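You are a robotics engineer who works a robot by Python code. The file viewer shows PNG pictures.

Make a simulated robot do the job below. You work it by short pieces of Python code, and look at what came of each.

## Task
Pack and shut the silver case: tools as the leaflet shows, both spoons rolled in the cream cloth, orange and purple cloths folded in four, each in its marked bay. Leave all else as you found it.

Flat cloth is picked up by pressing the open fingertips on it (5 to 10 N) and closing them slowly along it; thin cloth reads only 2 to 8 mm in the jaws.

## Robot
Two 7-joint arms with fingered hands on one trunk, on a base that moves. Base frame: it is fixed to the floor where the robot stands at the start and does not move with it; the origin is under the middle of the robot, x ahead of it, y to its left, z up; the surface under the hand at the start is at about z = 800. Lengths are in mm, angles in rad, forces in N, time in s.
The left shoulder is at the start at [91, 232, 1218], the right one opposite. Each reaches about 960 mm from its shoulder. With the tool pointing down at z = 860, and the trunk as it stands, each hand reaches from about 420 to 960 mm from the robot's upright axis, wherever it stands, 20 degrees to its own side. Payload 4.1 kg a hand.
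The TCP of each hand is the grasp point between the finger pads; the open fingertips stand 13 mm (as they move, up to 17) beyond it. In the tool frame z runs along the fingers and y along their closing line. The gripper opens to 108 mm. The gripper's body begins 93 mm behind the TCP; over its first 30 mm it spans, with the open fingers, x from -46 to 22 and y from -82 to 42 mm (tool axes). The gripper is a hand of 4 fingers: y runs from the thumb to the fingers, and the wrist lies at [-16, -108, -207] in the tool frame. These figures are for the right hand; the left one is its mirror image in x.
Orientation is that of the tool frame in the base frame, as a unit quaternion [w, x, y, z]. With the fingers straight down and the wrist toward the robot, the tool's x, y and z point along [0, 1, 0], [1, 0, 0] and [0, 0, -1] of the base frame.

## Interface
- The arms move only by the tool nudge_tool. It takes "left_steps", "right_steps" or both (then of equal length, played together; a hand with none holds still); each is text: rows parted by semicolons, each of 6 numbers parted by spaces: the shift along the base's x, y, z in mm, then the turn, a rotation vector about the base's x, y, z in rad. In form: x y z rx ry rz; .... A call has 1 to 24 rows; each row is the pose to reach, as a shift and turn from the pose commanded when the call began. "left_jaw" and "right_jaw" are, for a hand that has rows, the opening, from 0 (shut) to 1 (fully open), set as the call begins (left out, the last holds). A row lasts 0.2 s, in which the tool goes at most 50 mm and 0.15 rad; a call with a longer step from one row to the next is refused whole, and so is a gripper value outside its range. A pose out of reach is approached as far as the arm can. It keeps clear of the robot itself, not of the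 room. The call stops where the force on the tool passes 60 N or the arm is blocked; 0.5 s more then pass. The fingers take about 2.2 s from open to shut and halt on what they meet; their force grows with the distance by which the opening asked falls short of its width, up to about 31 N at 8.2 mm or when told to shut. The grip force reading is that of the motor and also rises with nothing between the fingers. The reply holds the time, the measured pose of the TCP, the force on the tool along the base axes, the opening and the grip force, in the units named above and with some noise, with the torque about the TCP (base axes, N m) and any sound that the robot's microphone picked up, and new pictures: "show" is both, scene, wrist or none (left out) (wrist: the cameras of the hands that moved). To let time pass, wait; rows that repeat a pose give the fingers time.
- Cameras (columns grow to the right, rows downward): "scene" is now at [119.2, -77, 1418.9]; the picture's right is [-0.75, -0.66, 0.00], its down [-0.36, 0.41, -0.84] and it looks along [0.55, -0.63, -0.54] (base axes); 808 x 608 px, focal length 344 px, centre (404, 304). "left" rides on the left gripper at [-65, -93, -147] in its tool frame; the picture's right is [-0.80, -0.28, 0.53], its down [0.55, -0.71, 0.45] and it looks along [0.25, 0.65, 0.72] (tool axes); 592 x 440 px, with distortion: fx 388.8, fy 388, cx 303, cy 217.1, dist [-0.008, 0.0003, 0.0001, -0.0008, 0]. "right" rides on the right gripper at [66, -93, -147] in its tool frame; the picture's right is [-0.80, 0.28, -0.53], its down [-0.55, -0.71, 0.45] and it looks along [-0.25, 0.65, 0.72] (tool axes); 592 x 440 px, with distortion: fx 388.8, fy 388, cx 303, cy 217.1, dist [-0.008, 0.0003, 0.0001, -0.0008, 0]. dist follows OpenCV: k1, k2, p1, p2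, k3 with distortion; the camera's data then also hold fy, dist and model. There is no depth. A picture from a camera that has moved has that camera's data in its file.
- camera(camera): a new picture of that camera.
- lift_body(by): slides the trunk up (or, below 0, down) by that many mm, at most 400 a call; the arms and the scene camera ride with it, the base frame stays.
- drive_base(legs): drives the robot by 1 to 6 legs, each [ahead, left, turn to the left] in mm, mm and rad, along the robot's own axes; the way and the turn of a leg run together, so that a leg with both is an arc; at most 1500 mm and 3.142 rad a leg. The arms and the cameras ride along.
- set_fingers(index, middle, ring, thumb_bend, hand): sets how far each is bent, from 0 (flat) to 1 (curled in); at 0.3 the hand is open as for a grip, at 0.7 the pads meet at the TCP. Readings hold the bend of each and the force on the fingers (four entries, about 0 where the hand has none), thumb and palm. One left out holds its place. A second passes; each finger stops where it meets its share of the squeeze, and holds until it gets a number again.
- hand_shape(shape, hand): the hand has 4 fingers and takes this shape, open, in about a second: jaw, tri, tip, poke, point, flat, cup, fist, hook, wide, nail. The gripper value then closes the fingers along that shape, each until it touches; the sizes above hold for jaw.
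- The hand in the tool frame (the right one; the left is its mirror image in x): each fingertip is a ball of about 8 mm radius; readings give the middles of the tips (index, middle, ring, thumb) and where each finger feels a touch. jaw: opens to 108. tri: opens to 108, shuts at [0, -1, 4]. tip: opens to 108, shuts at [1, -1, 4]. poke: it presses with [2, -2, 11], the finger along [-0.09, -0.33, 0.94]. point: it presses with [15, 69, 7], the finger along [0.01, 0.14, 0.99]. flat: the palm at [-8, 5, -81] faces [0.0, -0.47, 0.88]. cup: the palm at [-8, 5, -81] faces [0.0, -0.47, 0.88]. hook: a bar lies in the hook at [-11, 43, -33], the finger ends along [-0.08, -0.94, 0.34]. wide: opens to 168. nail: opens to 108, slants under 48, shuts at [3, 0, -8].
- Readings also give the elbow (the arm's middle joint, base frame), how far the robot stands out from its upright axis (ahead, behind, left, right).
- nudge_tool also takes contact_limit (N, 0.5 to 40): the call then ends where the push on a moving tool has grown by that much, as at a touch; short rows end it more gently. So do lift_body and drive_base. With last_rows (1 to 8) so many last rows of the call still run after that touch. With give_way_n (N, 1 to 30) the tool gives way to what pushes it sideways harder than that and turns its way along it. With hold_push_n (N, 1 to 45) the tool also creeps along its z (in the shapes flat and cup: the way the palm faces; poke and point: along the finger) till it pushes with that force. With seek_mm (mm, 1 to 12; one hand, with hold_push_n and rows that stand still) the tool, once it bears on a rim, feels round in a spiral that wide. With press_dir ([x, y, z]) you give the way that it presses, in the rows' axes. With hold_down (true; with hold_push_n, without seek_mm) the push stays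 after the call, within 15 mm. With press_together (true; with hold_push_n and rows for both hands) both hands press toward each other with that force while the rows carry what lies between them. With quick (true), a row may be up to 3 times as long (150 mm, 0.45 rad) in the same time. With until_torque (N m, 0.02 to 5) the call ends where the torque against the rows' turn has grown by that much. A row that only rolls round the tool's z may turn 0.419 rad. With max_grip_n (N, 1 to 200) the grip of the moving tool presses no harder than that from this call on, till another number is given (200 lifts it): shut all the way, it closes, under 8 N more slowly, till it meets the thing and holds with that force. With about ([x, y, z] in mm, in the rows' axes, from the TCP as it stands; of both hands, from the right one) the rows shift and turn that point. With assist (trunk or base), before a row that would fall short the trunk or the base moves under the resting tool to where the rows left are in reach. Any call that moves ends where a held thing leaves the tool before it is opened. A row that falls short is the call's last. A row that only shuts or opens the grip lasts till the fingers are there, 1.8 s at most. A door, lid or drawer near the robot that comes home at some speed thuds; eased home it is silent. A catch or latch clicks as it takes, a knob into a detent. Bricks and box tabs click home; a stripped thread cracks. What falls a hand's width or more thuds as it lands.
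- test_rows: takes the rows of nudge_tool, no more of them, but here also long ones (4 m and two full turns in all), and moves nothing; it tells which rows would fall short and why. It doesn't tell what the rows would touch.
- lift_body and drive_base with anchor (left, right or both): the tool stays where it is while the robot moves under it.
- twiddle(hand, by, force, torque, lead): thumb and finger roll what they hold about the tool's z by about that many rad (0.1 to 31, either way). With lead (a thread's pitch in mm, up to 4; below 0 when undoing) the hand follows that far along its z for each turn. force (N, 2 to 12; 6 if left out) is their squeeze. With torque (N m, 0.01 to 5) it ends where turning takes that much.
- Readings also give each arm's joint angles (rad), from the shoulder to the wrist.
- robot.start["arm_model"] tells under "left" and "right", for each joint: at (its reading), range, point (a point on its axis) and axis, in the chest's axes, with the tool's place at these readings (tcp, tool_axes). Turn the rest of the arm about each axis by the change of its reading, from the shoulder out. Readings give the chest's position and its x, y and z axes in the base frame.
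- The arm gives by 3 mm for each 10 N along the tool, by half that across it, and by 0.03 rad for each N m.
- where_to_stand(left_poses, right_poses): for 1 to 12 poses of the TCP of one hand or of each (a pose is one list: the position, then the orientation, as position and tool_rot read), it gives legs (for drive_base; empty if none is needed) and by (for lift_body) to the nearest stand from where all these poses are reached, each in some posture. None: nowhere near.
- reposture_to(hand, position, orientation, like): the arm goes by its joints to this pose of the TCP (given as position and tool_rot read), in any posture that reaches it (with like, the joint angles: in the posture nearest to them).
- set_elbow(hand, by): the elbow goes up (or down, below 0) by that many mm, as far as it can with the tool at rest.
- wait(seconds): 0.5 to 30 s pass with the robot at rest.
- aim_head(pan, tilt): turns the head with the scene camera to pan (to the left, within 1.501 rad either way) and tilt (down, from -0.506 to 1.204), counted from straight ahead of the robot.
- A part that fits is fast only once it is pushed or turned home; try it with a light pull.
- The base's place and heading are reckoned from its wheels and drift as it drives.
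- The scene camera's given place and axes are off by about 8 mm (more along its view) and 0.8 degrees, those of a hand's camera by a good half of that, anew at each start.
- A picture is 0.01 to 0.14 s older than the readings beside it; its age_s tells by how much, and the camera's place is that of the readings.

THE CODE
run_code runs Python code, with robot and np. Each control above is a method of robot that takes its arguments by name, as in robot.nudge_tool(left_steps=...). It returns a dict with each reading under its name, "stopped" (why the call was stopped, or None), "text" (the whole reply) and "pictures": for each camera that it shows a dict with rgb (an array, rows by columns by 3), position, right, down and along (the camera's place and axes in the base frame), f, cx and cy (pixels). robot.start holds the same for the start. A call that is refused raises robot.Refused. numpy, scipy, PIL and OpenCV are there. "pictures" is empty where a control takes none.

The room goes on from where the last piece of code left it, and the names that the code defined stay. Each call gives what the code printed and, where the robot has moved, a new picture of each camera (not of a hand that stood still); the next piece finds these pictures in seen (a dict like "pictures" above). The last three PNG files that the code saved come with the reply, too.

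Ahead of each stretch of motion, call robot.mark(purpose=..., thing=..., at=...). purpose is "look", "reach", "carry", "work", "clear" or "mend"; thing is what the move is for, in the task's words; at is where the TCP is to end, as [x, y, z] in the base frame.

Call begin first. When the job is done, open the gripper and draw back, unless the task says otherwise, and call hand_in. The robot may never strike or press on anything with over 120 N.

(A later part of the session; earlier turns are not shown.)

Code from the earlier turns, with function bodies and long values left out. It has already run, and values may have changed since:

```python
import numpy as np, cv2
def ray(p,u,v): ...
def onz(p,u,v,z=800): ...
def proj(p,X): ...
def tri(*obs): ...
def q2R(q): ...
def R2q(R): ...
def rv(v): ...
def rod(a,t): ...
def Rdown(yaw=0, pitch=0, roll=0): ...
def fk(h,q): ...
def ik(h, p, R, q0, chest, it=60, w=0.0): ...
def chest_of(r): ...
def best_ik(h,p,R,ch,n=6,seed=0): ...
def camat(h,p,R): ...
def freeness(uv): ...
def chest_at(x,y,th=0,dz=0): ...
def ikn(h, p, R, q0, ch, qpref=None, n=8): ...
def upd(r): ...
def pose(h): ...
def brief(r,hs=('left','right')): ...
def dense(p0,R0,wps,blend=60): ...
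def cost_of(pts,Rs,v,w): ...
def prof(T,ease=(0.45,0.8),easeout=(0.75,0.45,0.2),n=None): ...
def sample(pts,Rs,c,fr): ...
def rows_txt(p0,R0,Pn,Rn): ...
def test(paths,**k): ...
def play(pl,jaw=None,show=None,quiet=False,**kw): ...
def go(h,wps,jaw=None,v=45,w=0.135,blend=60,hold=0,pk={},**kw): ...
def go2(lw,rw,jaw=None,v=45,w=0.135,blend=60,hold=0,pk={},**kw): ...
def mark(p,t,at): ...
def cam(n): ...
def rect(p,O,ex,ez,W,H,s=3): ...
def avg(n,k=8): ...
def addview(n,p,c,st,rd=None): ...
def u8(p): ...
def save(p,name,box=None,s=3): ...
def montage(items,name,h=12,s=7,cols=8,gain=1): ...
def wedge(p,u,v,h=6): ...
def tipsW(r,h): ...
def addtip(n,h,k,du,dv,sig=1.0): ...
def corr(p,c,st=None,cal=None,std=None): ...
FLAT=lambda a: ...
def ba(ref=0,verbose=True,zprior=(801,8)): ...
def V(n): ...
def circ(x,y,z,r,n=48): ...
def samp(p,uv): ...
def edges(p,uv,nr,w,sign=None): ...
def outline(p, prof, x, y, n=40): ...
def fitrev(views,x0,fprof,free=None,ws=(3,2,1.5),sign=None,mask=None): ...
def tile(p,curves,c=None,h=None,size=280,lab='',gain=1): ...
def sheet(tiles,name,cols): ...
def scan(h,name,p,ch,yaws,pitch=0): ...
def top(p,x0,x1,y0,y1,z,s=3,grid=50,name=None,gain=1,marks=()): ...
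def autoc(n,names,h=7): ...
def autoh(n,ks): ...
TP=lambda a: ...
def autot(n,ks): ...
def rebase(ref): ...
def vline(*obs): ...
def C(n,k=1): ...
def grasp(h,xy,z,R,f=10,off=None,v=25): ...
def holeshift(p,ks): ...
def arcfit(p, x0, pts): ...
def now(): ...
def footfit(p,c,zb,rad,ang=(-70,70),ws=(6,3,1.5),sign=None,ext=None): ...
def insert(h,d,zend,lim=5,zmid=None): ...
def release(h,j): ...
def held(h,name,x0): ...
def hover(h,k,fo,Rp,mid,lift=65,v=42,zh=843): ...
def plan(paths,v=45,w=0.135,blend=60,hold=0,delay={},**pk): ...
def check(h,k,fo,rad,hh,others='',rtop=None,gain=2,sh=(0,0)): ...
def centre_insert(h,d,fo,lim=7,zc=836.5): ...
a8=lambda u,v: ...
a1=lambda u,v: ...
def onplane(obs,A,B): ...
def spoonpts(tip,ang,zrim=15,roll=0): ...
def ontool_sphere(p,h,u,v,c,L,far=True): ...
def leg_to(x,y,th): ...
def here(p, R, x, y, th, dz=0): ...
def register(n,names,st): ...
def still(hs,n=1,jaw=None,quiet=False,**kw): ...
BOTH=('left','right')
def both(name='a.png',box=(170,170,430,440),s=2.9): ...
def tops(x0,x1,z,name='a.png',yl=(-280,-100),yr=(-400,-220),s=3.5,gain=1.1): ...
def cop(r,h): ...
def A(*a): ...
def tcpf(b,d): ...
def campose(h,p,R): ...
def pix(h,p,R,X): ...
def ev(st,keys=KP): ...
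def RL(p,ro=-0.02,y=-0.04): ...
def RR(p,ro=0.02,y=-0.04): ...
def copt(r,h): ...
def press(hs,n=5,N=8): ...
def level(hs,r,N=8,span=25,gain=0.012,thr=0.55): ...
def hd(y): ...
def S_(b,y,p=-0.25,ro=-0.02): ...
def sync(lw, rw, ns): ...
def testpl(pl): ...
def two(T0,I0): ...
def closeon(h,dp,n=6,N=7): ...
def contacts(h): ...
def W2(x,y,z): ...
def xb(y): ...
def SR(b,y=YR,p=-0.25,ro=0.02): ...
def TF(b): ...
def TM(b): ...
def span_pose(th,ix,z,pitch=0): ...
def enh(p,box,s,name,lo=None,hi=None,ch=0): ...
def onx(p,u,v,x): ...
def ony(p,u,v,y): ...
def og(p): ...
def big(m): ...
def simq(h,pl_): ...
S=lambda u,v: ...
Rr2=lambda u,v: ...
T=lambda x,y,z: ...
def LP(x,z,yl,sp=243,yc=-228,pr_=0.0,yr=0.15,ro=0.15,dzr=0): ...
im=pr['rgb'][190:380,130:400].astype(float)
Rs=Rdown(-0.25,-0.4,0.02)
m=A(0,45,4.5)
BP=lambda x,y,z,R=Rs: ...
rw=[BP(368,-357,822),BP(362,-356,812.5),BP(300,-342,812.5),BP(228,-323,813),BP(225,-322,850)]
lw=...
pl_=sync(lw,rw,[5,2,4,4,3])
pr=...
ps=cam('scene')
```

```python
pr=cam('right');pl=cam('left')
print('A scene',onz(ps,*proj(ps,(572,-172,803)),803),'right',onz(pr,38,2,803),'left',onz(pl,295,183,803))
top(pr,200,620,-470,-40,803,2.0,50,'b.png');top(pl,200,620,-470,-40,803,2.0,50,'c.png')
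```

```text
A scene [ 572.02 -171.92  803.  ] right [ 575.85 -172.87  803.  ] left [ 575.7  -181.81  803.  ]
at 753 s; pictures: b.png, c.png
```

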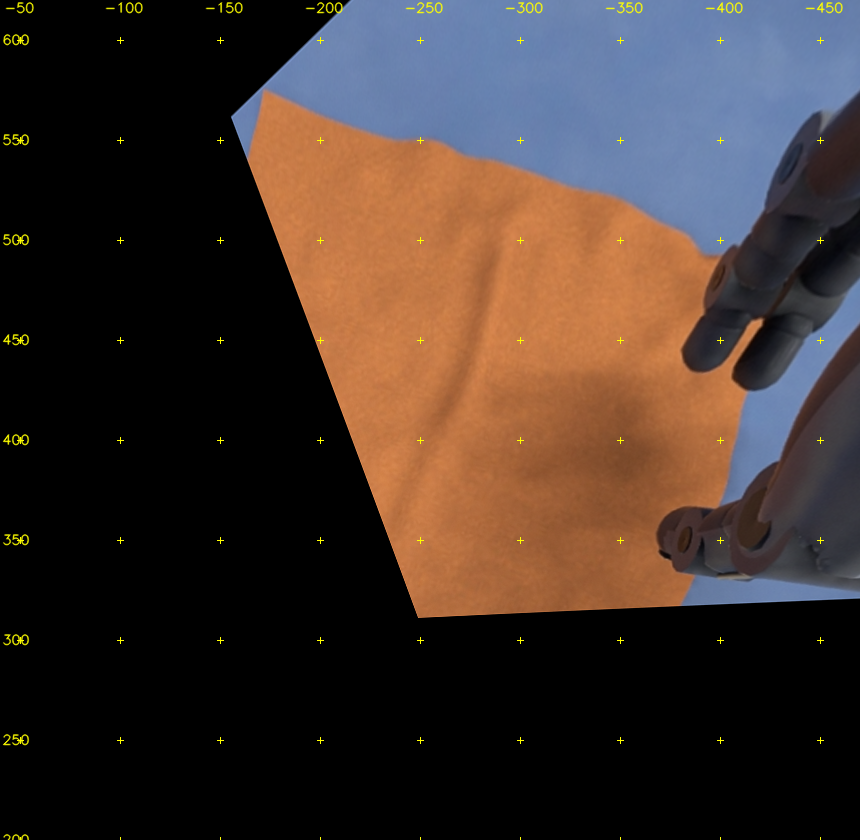

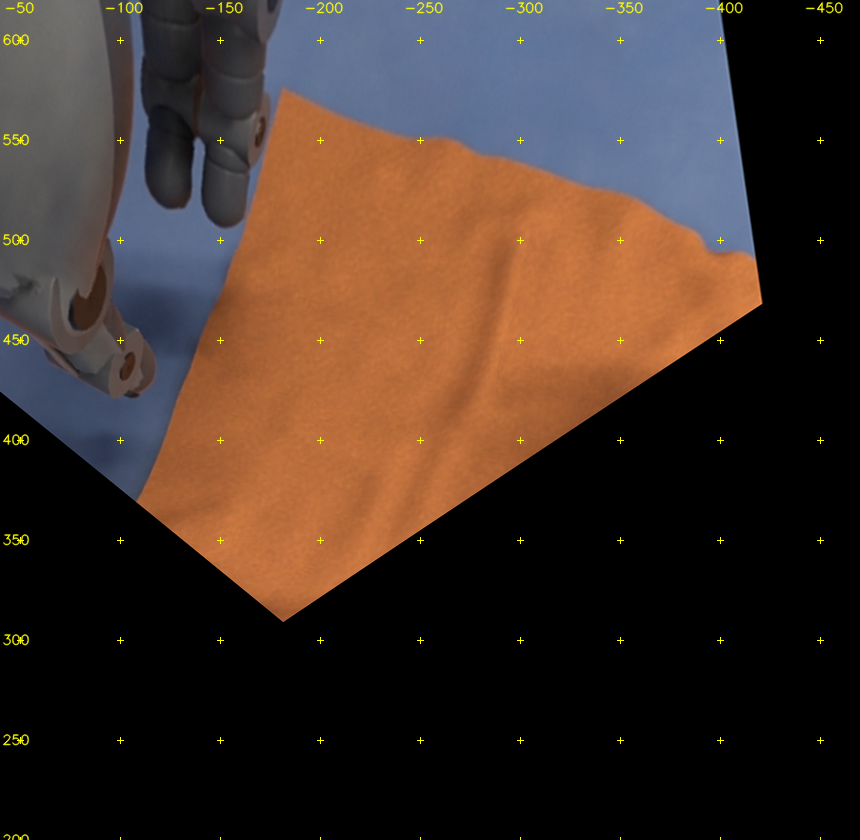

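```python
def close2(hs,dp=-0.02,n=8,N=7):
    a={}
    for h in hs:
        R0=pose(h)[1];dd=R0[:2,1]/np.linalg.norm(R0[:2,1]);d_=dp[h] if isinstance(dp,dict) else dp;ax=A(dd[1],-dd[0],0)*d_
        a[h+'_steps']='; '.join('0 0 0 %.4f %.4f 0'%(ax[0]*f,ax[1]*f) for f in [0.7,1]+[1]*(n-2));a[h+'_jaw']=0.0
    r=upd(robot.nudge_tool(**a,hold_push_n=N))
    for h in hs: print(h,r['time'],r[h+'_position'],r[h+'_finger_gap'],r[h+'_grip_force'],r[h+'_fingertips'],np.round(copt(r,h)[:3],1))
    return r
yw=-0.37;Rl=Rdown(yw,0,-0.02);Rr=Rdown(yw,0,0.02)
PL=A(435,-178,0);PR=A(368,-351,0);Zv=lambda z:A(0,0,z)
lw=[(PL+Zv(850),Rl),(PL+Zv(817.5),Rl)];rw=[(PR+Zv(850),Rr),(PR+Zv(817.5),Rr)]
pl_=sync(lw,rw,[3,3])
if testpl(pl_):
    mark('reach','orange cloth',PR+Zv(816))
    r=play(pl_,jaw={'left':0.42,'right':0.42})
    r=press(BOTH,3,8)
```

```text
9 rows; every row is in reach
t 755.4 stopped None {}
  left [434.2, -178.4, 817.6] [0.005, 0.825, 0.565, -0.006] F [0.2, -0.1, 0.0] gap 44.3 grip 0.0 ff [0.1, 0.0, 0.1, 0.0, 0.1, 0.1] 
     q [1.014, 1.115, -1.925, 1.847, -0.066, -0.578, 1.845] elb [217.1, 104.0, 1250.4]
  right [369.7, -351.0, 817.7] [-0.004, 0.826, 0.564, 0.01] F [0.5, 0.4, 0.4] gap 44.1 grip 0.0 ff [0.0, 0.1, 0.0, 0.1, 0.1, 0.1] 
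     q [1.075, 0.201, -1.777, 1.695, 0.435, -1.597, 2.272] elb [246.6, -658.2, 1126.7]
  >> left joints allow a turn about the tool's z of: [5.934, -0.873]
  >> right joints allow a turn about the tool's z of: [1.222, -5.061]
left [436.3, -177.8, 813.8] [-4.3  1.5  9.8] [[-9.3, 29.8, 4.3], [9.4, 29.5, 4.0], [27.2, -7.8, -60.3], [3.4, -31.7, 2.7]]
right [369.0, -350.1, 811.9] [-14.   -2.    9.9] [[9.2, 30.1, 3.7], [-10.3, 30.6, 4.1], [-26.9, -5.8, -60.2], [-3.1, -31.0, 3.8]]
at 757 s; pictures: scene, right, left
```

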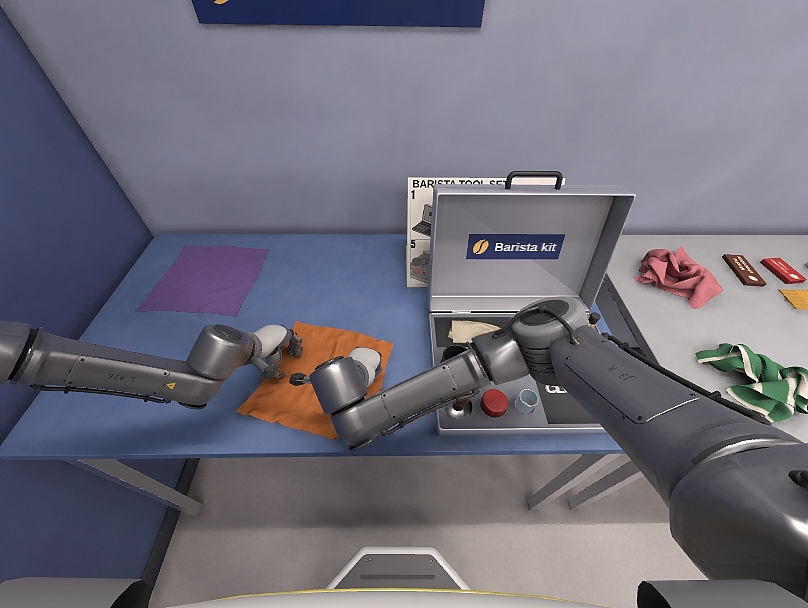

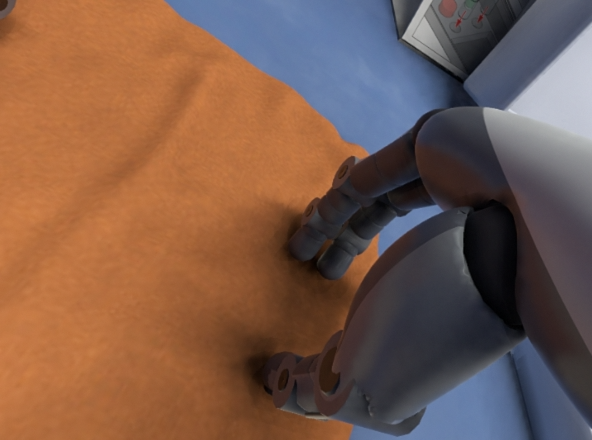

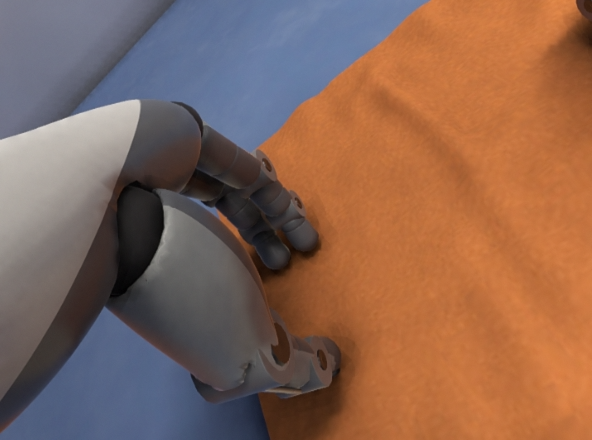

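```python
mark('work','orange cloth',PR+Zv(814))
r=close2(BOTH,{'left':-0.018,'right':-0.026},9)
both('a.png')
```

```text
left 758.8 [437.1, -178.6, 813.8] 0.0 16.7 [[-10.7, 4.3, 5.0], [9.0, 4.0, 4.8], [27.2, -7.8, -60.3], [-0.7, -11.2, 5.0]] [-0.2  3.9 10.5]
right 758.8 [368.5, -348.9, 812.5] 0.0 0.0 [[10.3, 4.2, 4.2], [-11.1, 5.8, 4.3], [-26.9, -5.8, -60.2], [1.2, -9.9, 4.4]] [-4.2 -3.1  7.3]
at 759 s; pictures: scene, right, left, a.png
```

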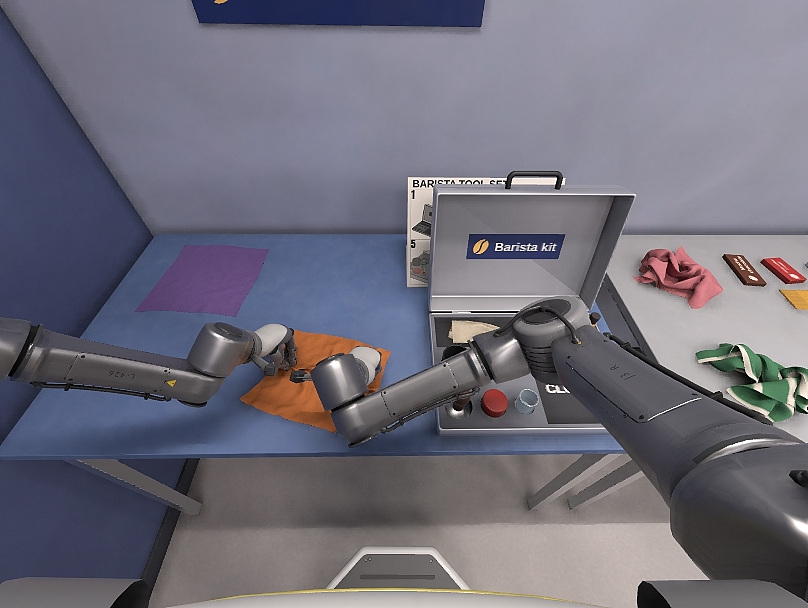

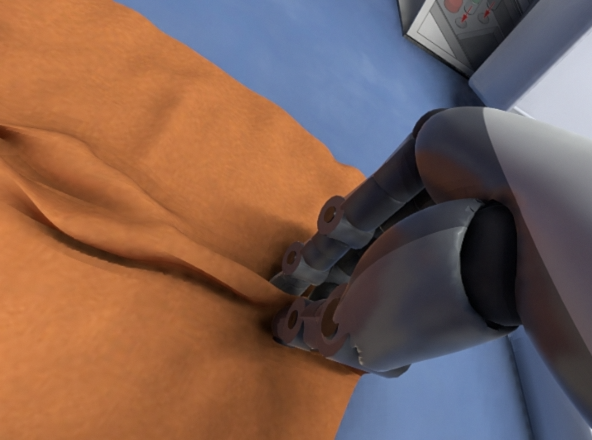

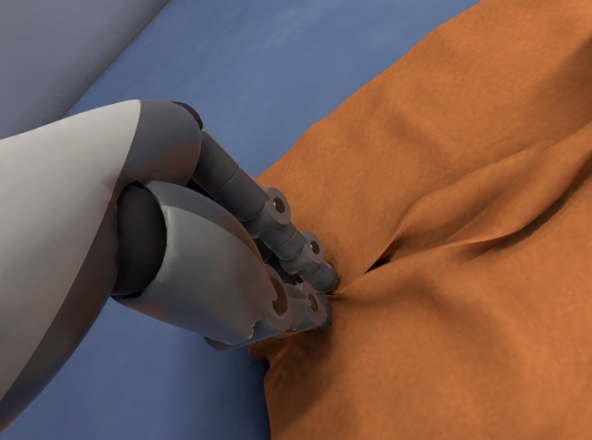

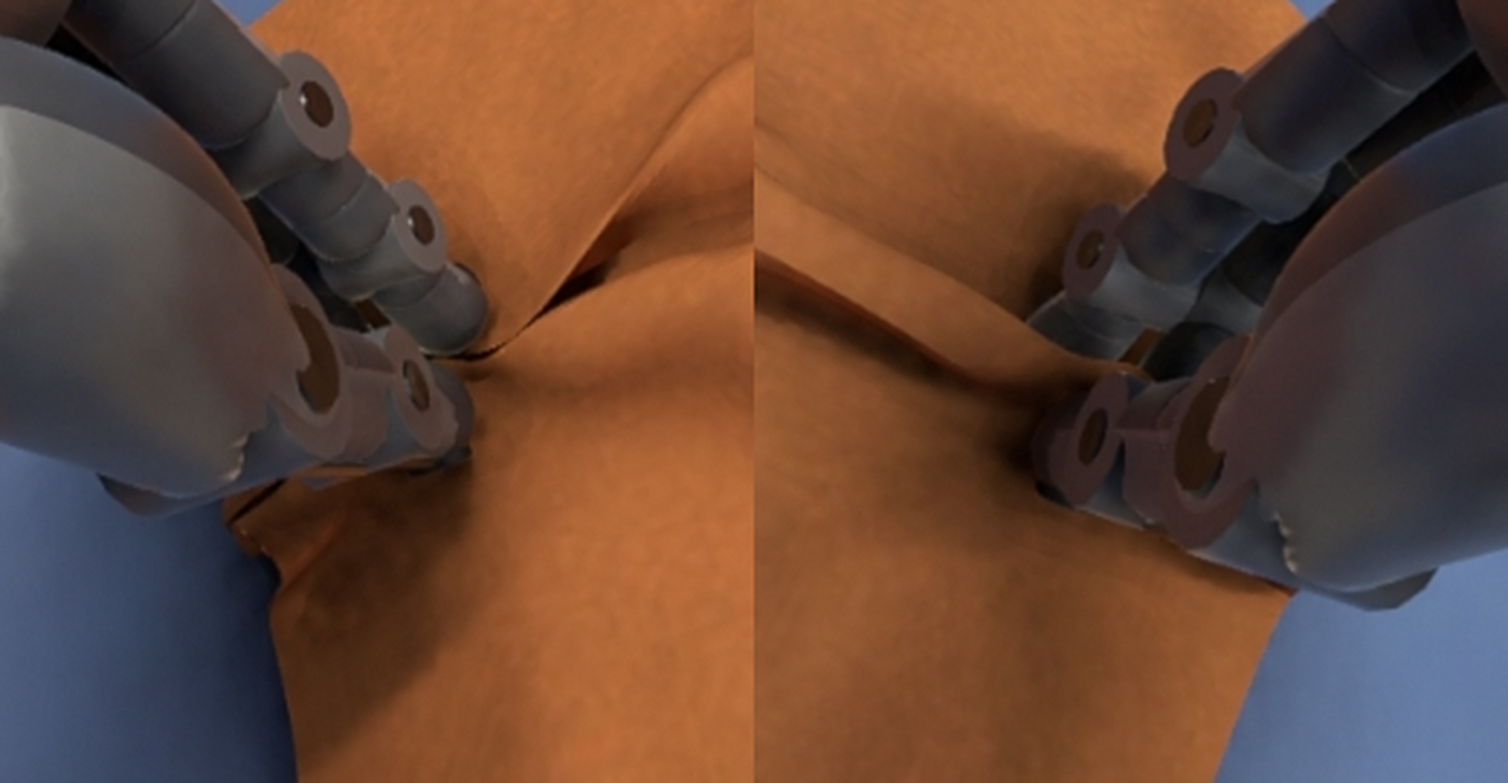

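```python
r=still(BOTH,4,jaw=0.0,hold_push_n=6)
pL,RLc=pose('left');pR,RRc=pose('right')
r=play(sync([(pL+Zv(22),RLc)],[(pR+Zv(22),RRc)],[5]),jaw={'left':0,'right':0})
print(r['left_fingertips'],r['right_fingertips'])
both('a.png')
```

```text
t 761.0 stopped None {}
  left [435.9, -178.8, 812.6] [0.002, 0.823, 0.567, -0.011] F [-0.4, 0.7, 5.1] gap 0.0 grip 30.2 ff [0.1, 0.0, 0.0, 0.1, 0.0, 0.1] 
     q [1.012, 1.105, -1.923, 1.827, -0.049, -0.564, 1.838] elb [219.5, 102.0, 1243.9]
  right [368.2, -348.9, 812.6] [-0.015, 0.826, 0.563, 0.005] F [-0.4, 1.2, 3.0] gap 0.0 grip 30.8 ff [0.0, 0.0, 0.0, 0.0, 0.0, 0.1] 
     q [1.066, 0.202, -1.765, 1.684, 0.445, -1.576, 2.257] elb [243.4, -656.3, 1124.4]
  >> left joints allow a turn about the tool's z of: [5.934, -0.873]
  >> right joints allow a turn about the tool's z of: [1.222, -5.061]
   tips [[-11.8, 4.3, 4.8], [11.4, -15.0, -4.3], [26.4, -5.3, -71.1], [-2.7, 0.3, 0.1]]
   tips [[10.3, 2.3, 4.3], [-9.8, 2.2, 4.1], [-27.1, -4.9, -70.5], [1.9, -6.4, 4.3]]
t 763.1 stopped None {}
  left [435.5, -177.5, 833.6] [0.0, 0.824, 0.566, -0.013] F [0.5, 0.2, -0.4] gap 0.0 grip 30.7 ff [0.0, 0.0, 0.0, 0.0, 0.0, 0.1] 
     q [1.051, 1.136, -1.937, 1.887, -0.009, -0.583, 1.812] elb [218.7, 106.3, 1259.8]
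  right [369.0, -349.0, 834.5] [-0.015, 0.826, 0.564, 0.003] F [0.9, -0.6, -0.8] gap 0.0 grip 31.2 ff [0.0, 0.0, 0.1, 0.0, 0.1, 0.1] 
     q [1.082, 0.218, -1.735, 1.735, 0.463, -1.62, 2.248] elb [250.7, -660.2, 1131.4]
  >> left joints allow a turn about the tool's z of: [5.934, -0.873]
  >> right joints allow a turn about the tool's z of: [1.047, -5.061]
[[-10.1, 7.9, 6.3], [10.3, -5.7, -1.0], [26.9, -6.9, -65.5], [-2.7, 0.3, 0.1]] [[9.7, 3.2, 4.1], [-10.3, 2.0, 4.5], [-27.1, -4.9, -70.5], [1.9, -6.4, 4.3]]
at 763 s; pictures: scene, right, left, a.png
```

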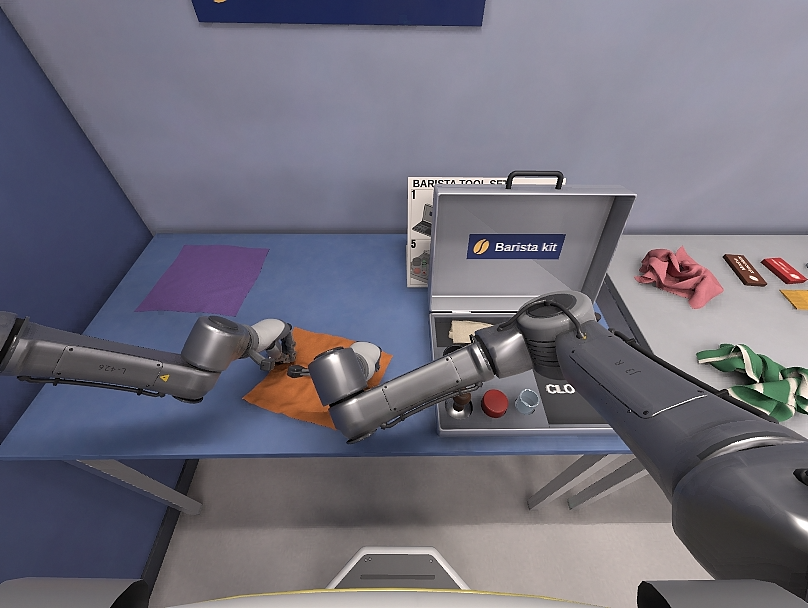

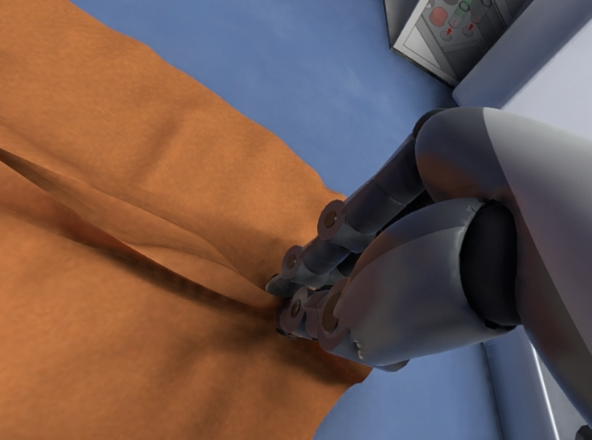

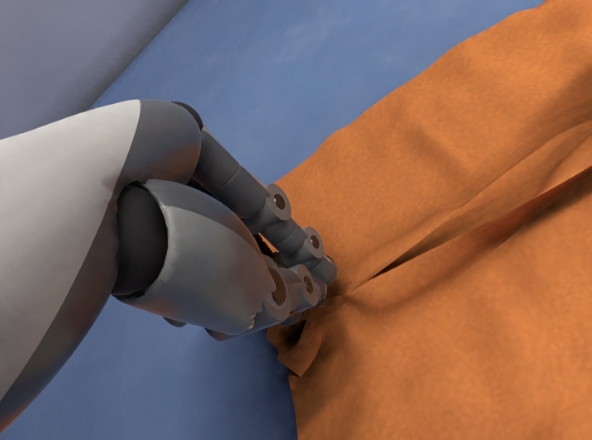

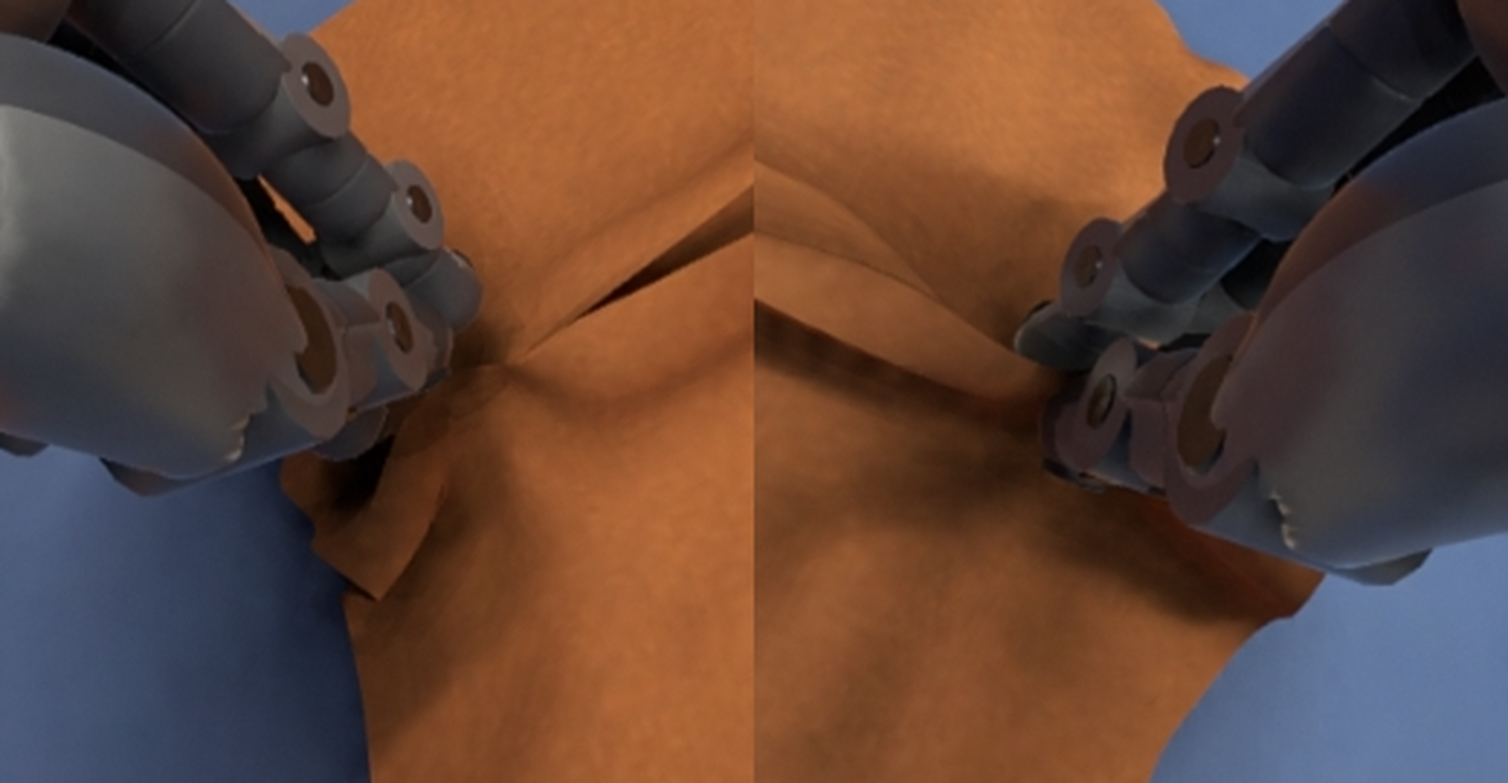

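```python
mark('mend','orange cloth',PL+Zv(815))
r=go('left',[(A(435,-176,836),Rl),(A(435,-176,819),Rl)],jaw=0.32,v=6)
both('b.png')
r=press(('left',),3,8)
r=close2(('left',),-0.02,8,7)
both('a.png')
```

```text
t 765.1 stopped None {}
  left [434.7, -177.4, 818.6] [0.003, 0.827, 0.563, -0.009] F [0.6, -0.4, 0.4] gap 32.8 grip 0.1 ff [0.1, 0.1, 0.0, 0.0, 0.0, 0.1] 
     q [1.005, 1.121, -1.909, 1.845, -0.051, -0.567, 1.819] elb [215.9, 105.6, 1246.4]
  >> left joints allow a turn about the tool's z of: [5.061, -0.698]
left [434.9, -177.8, 813.2] [ 0.5 -3.6  8.4] [[-9.3, 24.6, 3.5], [9.9, 23.4, 3.9], [26.6, -7.5, -60.1], [2.6, -25.5, 4.1]]
left 768.4 [437.3, -176.7, 813.8] 0.0 15.9 [[-10.4, 3.8, 5.4], [8.8, 4.4, 4.7], [26.6, -7.5, -60.1], [-0.9, -9.7, 4.2]] [-2.9  3.   8.3]
at 769 s; pictures: scene, left, b.png, a.png
```

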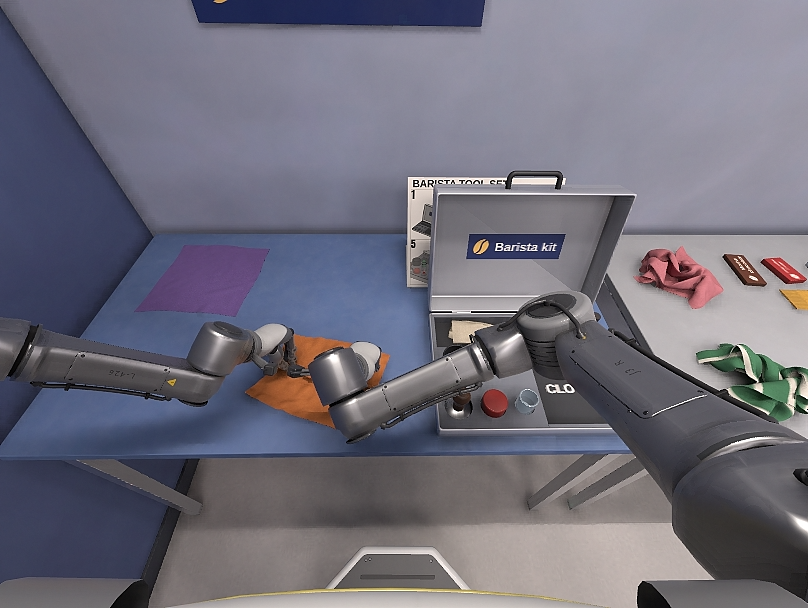

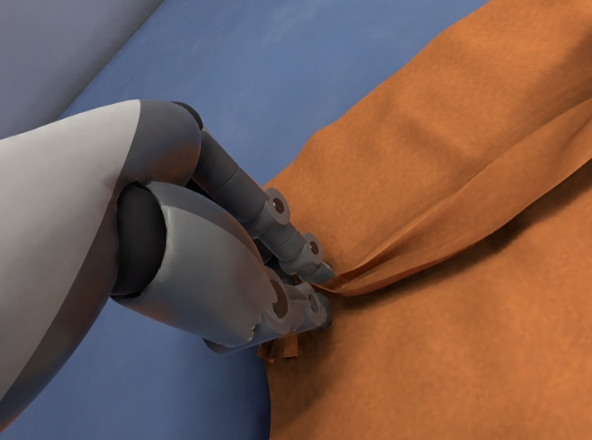

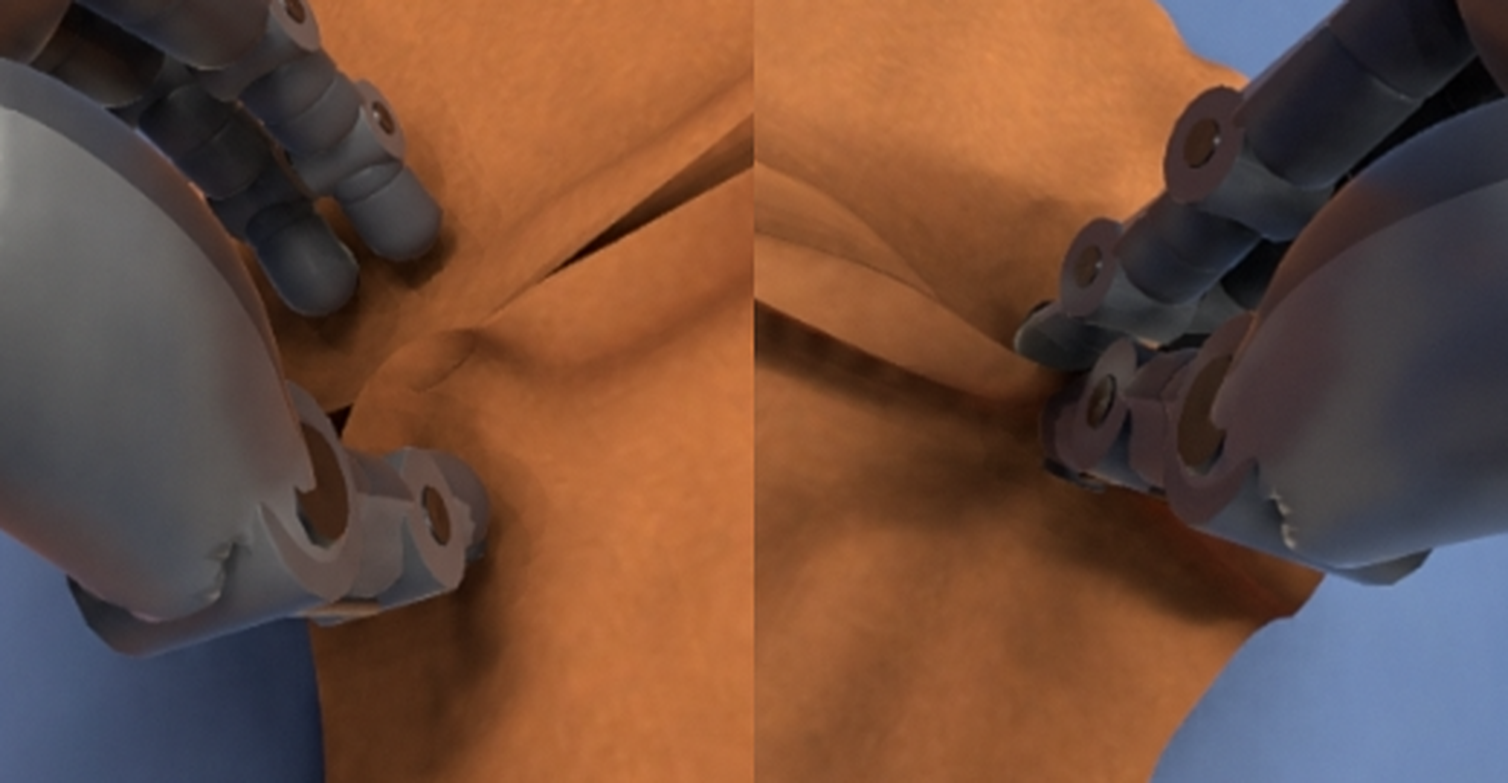

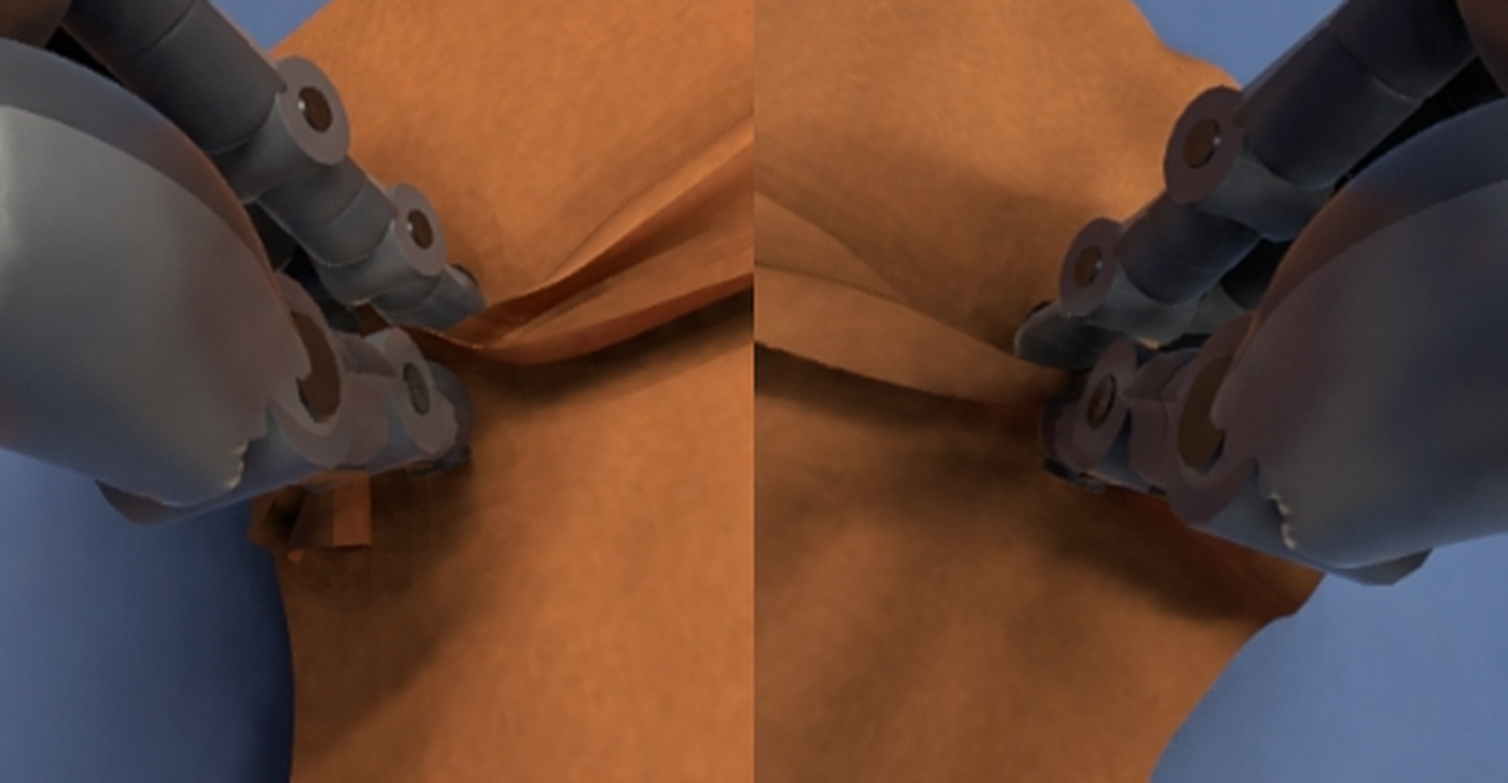

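```python
r=still(('left',),3,jaw=0.0,hold_push_n=6)
pL,RLc=pose('left');pR,RRc=pose('right')
mark('work','orange cloth',(350,-320,975))
r=play(sync([(pL+Zv(18),RLc)],[(pR+Zv(12),RRc)],[4]),jaw={'left':0,'right':0})
print(r['left_fingertips'],r['right_fingertips'])
both('a.png')
```

```text
t 770.0 stopped None {}
  left [436.1, -176.3, 813.2] [-0.004, 0.826, 0.564, -0.012] F [-1.0, -0.9, 6.8] gap 0.0 grip 31.4 ff [0.0, 0.1, 0.0, 0.0, 0.4, 0.0] 
     q [1.012, 1.105, -1.92, 1.831, -0.021, -0.565, 1.805] elb [219.6, 101.5, 1246.2]
  >> left joints allow a turn about the tool's z of: [5.061, -0.698]
   tips [[-10.3, 2.4, 4.6], [8.6, 1.9, 4.5], [27.6, -3.9, -71.0], [-0.6, -9.1, 3.6]]
t 771.9 stopped None {}
  left [435.5, -177.4, 828.0] [-0.005, 0.827, 0.563, -0.013] F [0.3, 0.7, -0.5] gap 0.0 grip 31.1 ff [0.0, 0.1, 0.0, 0.0, 0.0, 0.0] 
     q [1.042, 1.131, -1.929, 1.878, 0.005, -0.579, 1.785] elb [216.8, 104.8, 1258.2]
  right [369.6, -349.1, 844.0] [-0.015, 0.826, 0.564, 0.003] F [0.7, 0.6, 0.9] gap 0.0 grip 30.6 ff [0.0, 0.0, 0.1, 0.0, 0.0, 0.0] 
     q [1.091, 0.225, -1.717, 1.759, 0.471, -1.641, 2.241] elb [251.5, -664.5, 1132.4]
  >> left joints allow a turn about the tool's z of: [5.061, -0.698]
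  >> right joints allow a turn about the tool's z of: [1.047, -5.061]
[[-10.3, 2.4, 4.6], [8.6, 1.9, 4.5], [27.6, -3.9, -71.0], [-0.6, -9.1, 3.6]] [[9.7, 3.2, 4.1], [-10.3, 2.0, 4.5], [-27.1, -4.9, -70.5], [1.9, -6.4, 4.3]]
at 772 s; pictures: scene, right, left, a.png
```

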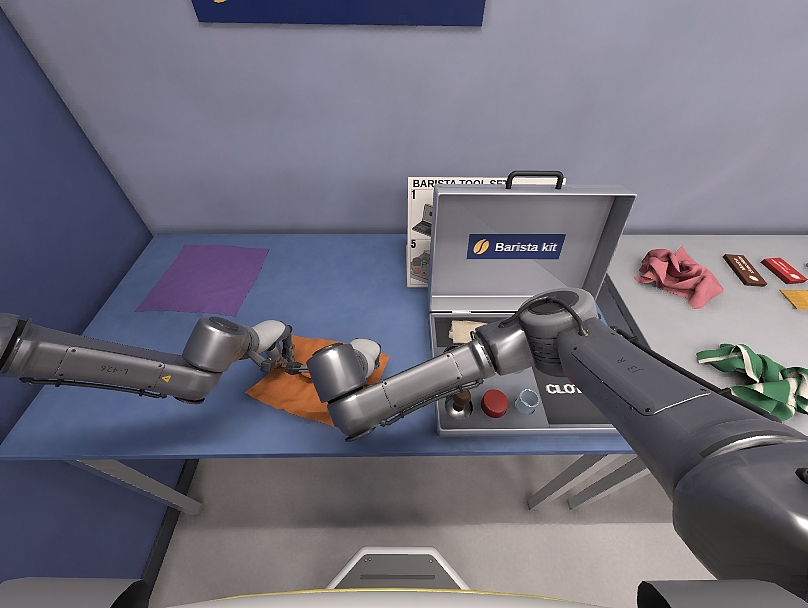

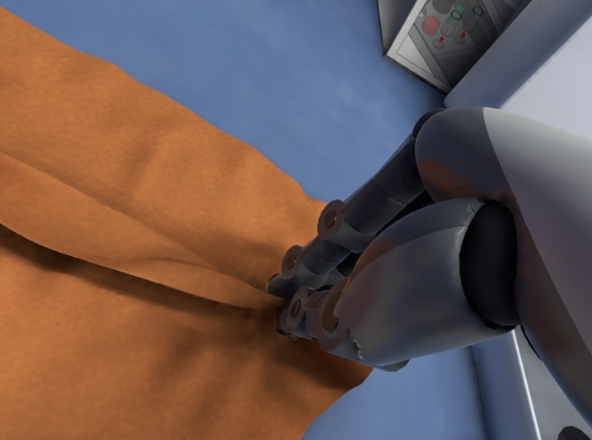

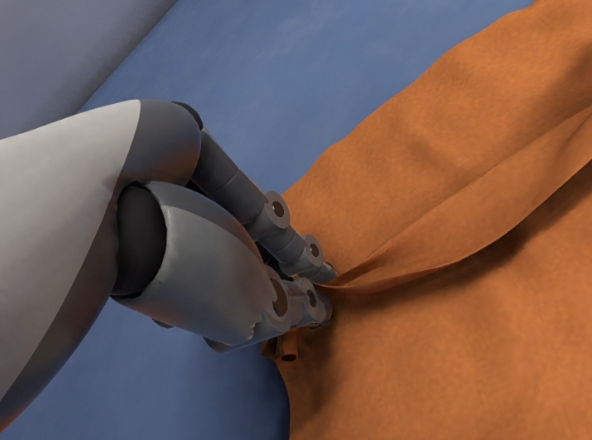

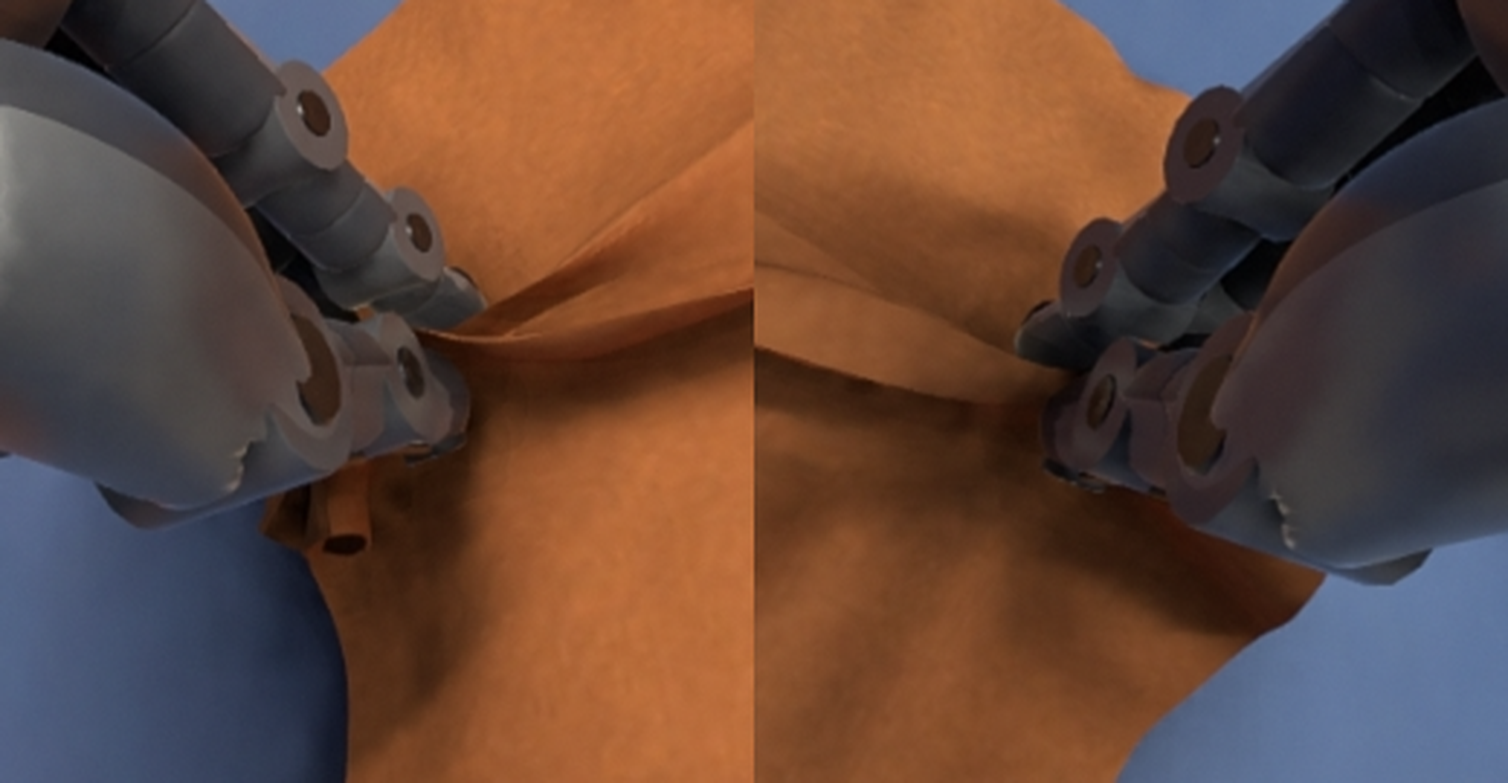

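```python
def PAIR(x,y,z,yaw,sp,dzl=0,pl=0,pr=0):
    v=A(-np.sin(yaw),np.cos(yaw),0)
    return (A(x,y,z+dzl)+v*sp/2,Rdown(yaw,pl,-0.02)),(A(x,y,z)-v*sp/2,Rdown(yaw,pr,0.02))
W=[PAIR(400,-263,915,-0.35,180,-15,-0.02,-0.02),PAIR(385,-260,965,-0.25,179,-15,-0.02,-0.02),PAIR(335,-255,968,-0.08,179,-15,-0.02,-0.02)]
pl_=sync([w[0] for w in W],[w[1] for w in W],[5,4,5])
if testpl(pl_):
    r=play(pl_,jaw={'left':0,'right':0});print(r['left_fingertips'],r['right_fingertips'])
    ps=cam('scene');save(ps,'a.png',(150,260,450,480),3.3)
```

```text
17 rows; every row is in reach
t 775.8 stopped None {}
  left [342.7, -164.6, 954.3] [-0.001, 0.735, 0.678, -0.017] F [0.2, 1.0, 0.0] gap 0.0 grip 31.0 ff [0.0, 0.1, 0.1, 0.0, 0.0, 0.1] 
     q [1.19, 1.374, -2.009, 2.436, 0.106, -1.042, 1.95] elb [175.8, 149.1, 1335.8]
  right [327.2, -345.7, 969.0] [-0.015, 0.735, 0.678, -0.004] F [0.7, 0.6, -0.7] gap 0.0 grip 30.7 ff [0.0, 0.0, 0.0, 0.0, 0.0, 0.1] 
     q [1.257, 0.349, -1.627, 2.145, 0.572, -1.721, 2.091] elb [278.9, -692.5, 1211.1]
  >> left joints allow a turn about the tool's z of: [5.061, -0.873]
  >> right joints allow a turn about the tool's z of: [0.873, -3.84]
[[-10.3, 2.4, 4.6], [8.6, 1.9, 4.5], [27.6, -3.9, -71.0], [-0.9, -8.1, 3.1]] [[9.4, 2.9, 5.5], [-10.3, 2.0, 4.5], [-27.1, -4.9, -70.5], [1.9, -6.4, 4.3]]
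at 776 s; pictures: scene, right, left, a.png
```

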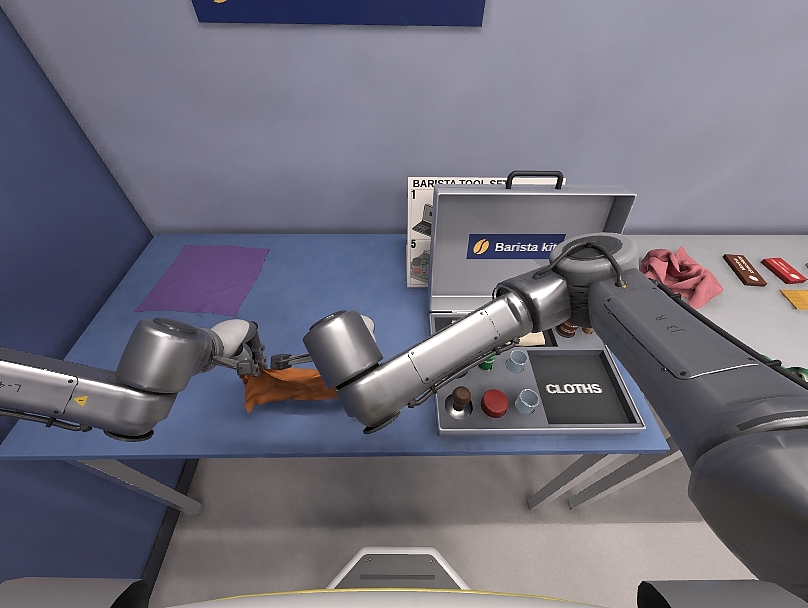

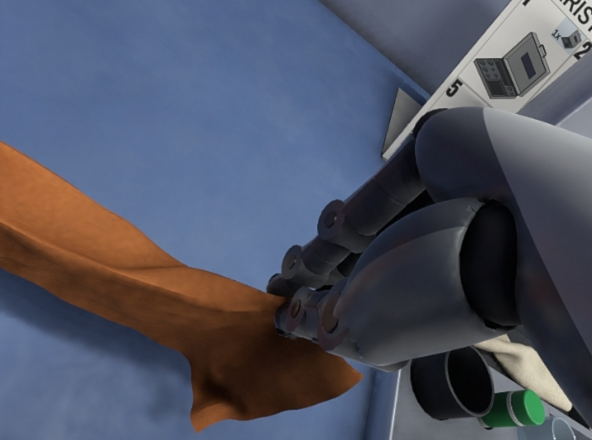

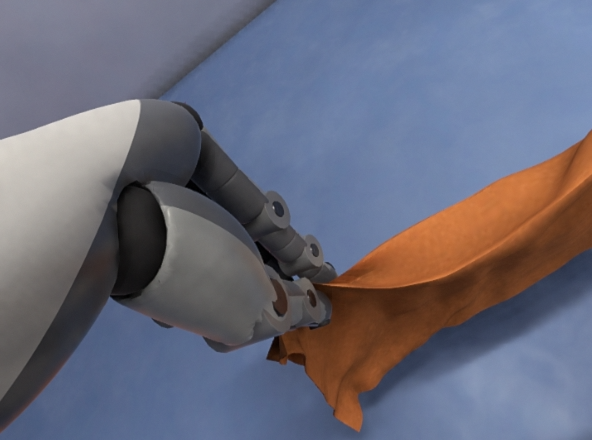

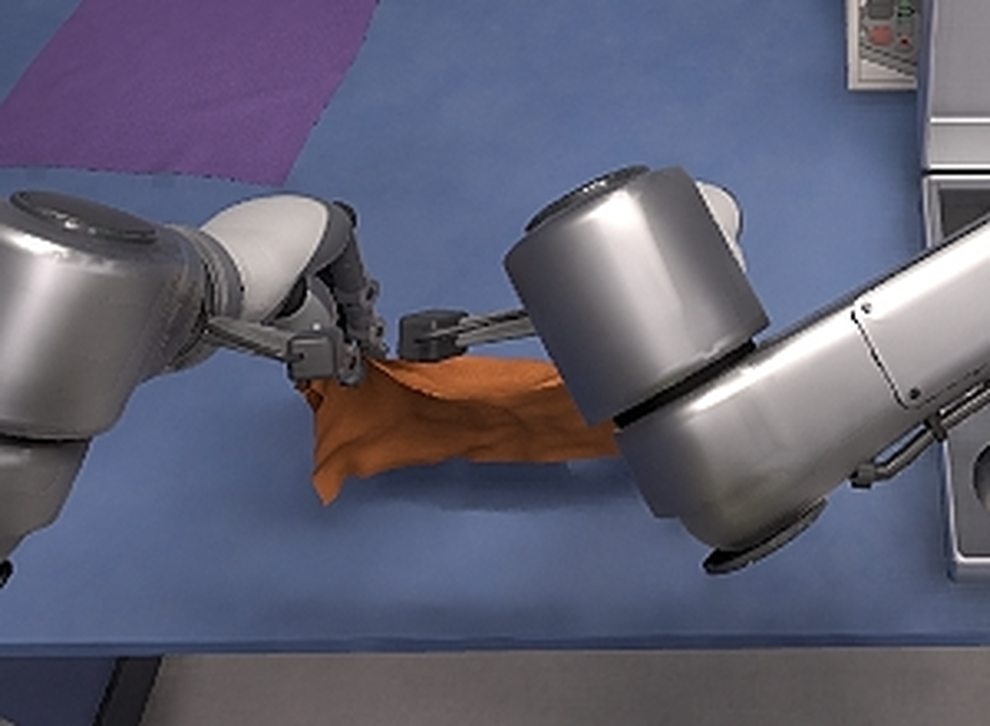

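```python
W=[PAIR(345,-255,936,-0.08,179,-15,-0.03,-0.03),PAIR(395,-259,894,-0.08,179,-14,-0.1,-0.12),PAIR(445,-263,855,-0.08,179,-9,-0.22,-0.28),PAIR(478,-266,833,-0.08,179,-3,-0.33,-0.42),PAIR(494,-267,825,-0.08,179,0,-0.38,-0.5)]
pl_=sync([w[0] for w in W],[w[1] for w in W],[3,4,4,3,2])
if testpl(pl_):
    mark('work','orange cloth',W[-1][1][0])
    r=play(pl_,jaw={'left':0,'right':0});print(r['left_fingertips'],r['right_fingertips'])
    ps=cam('scene');save(ps,'a.png',(150,260,450,480),3.3)
```

```text
19 rows; every row is in reach
t 780.6 stopped None {}
  left [499.9, -178.2, 826.4] [-0.13, 0.722, 0.666, -0.133] F [1.2, -0.2, 0.0] gap 0.0 grip 31.6 ff [0.0, 0.0, 0.0, 0.1, 0.0, 0.1] 
     q [1.395, 0.883, -2.178, 1.648, 1.018, -0.52, 1.487] elb [302.3, 0.4, 1312.6]
  right [487.3, -356.3, 823.9] [-0.187, 0.713, 0.658, -0.156] F [-0.4, 0.0, 0.5] gap 0.0 grip 31.1 ff [0.0, 0.1, 0.0, 0.0, 0.1, 0.1] 
     q [1.223, 0.159, -1.555, 1.121, 1.166, -1.124, 1.319] elb [274.2, -624.5, 1180.9]
  >> left joints allow a turn about the tool's z of: [0.349, -0.698]
  >> right joints allow a turn about the tool's z of: [0.524, -1.222]
[[-10.3, 2.4, 4.6], [8.6, 1.9, 4.5], [27.6, -3.9, -71.0], [-0.9, -8.1, 3.1]] [[10.8, 3.7, 4.6], [-10.9, 3.2, 4.3], [-27.1, -4.9, -70.5], [1.3, -5.2, 2.4]]
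at 781 s; pictures: scene, right, left, a.png
```

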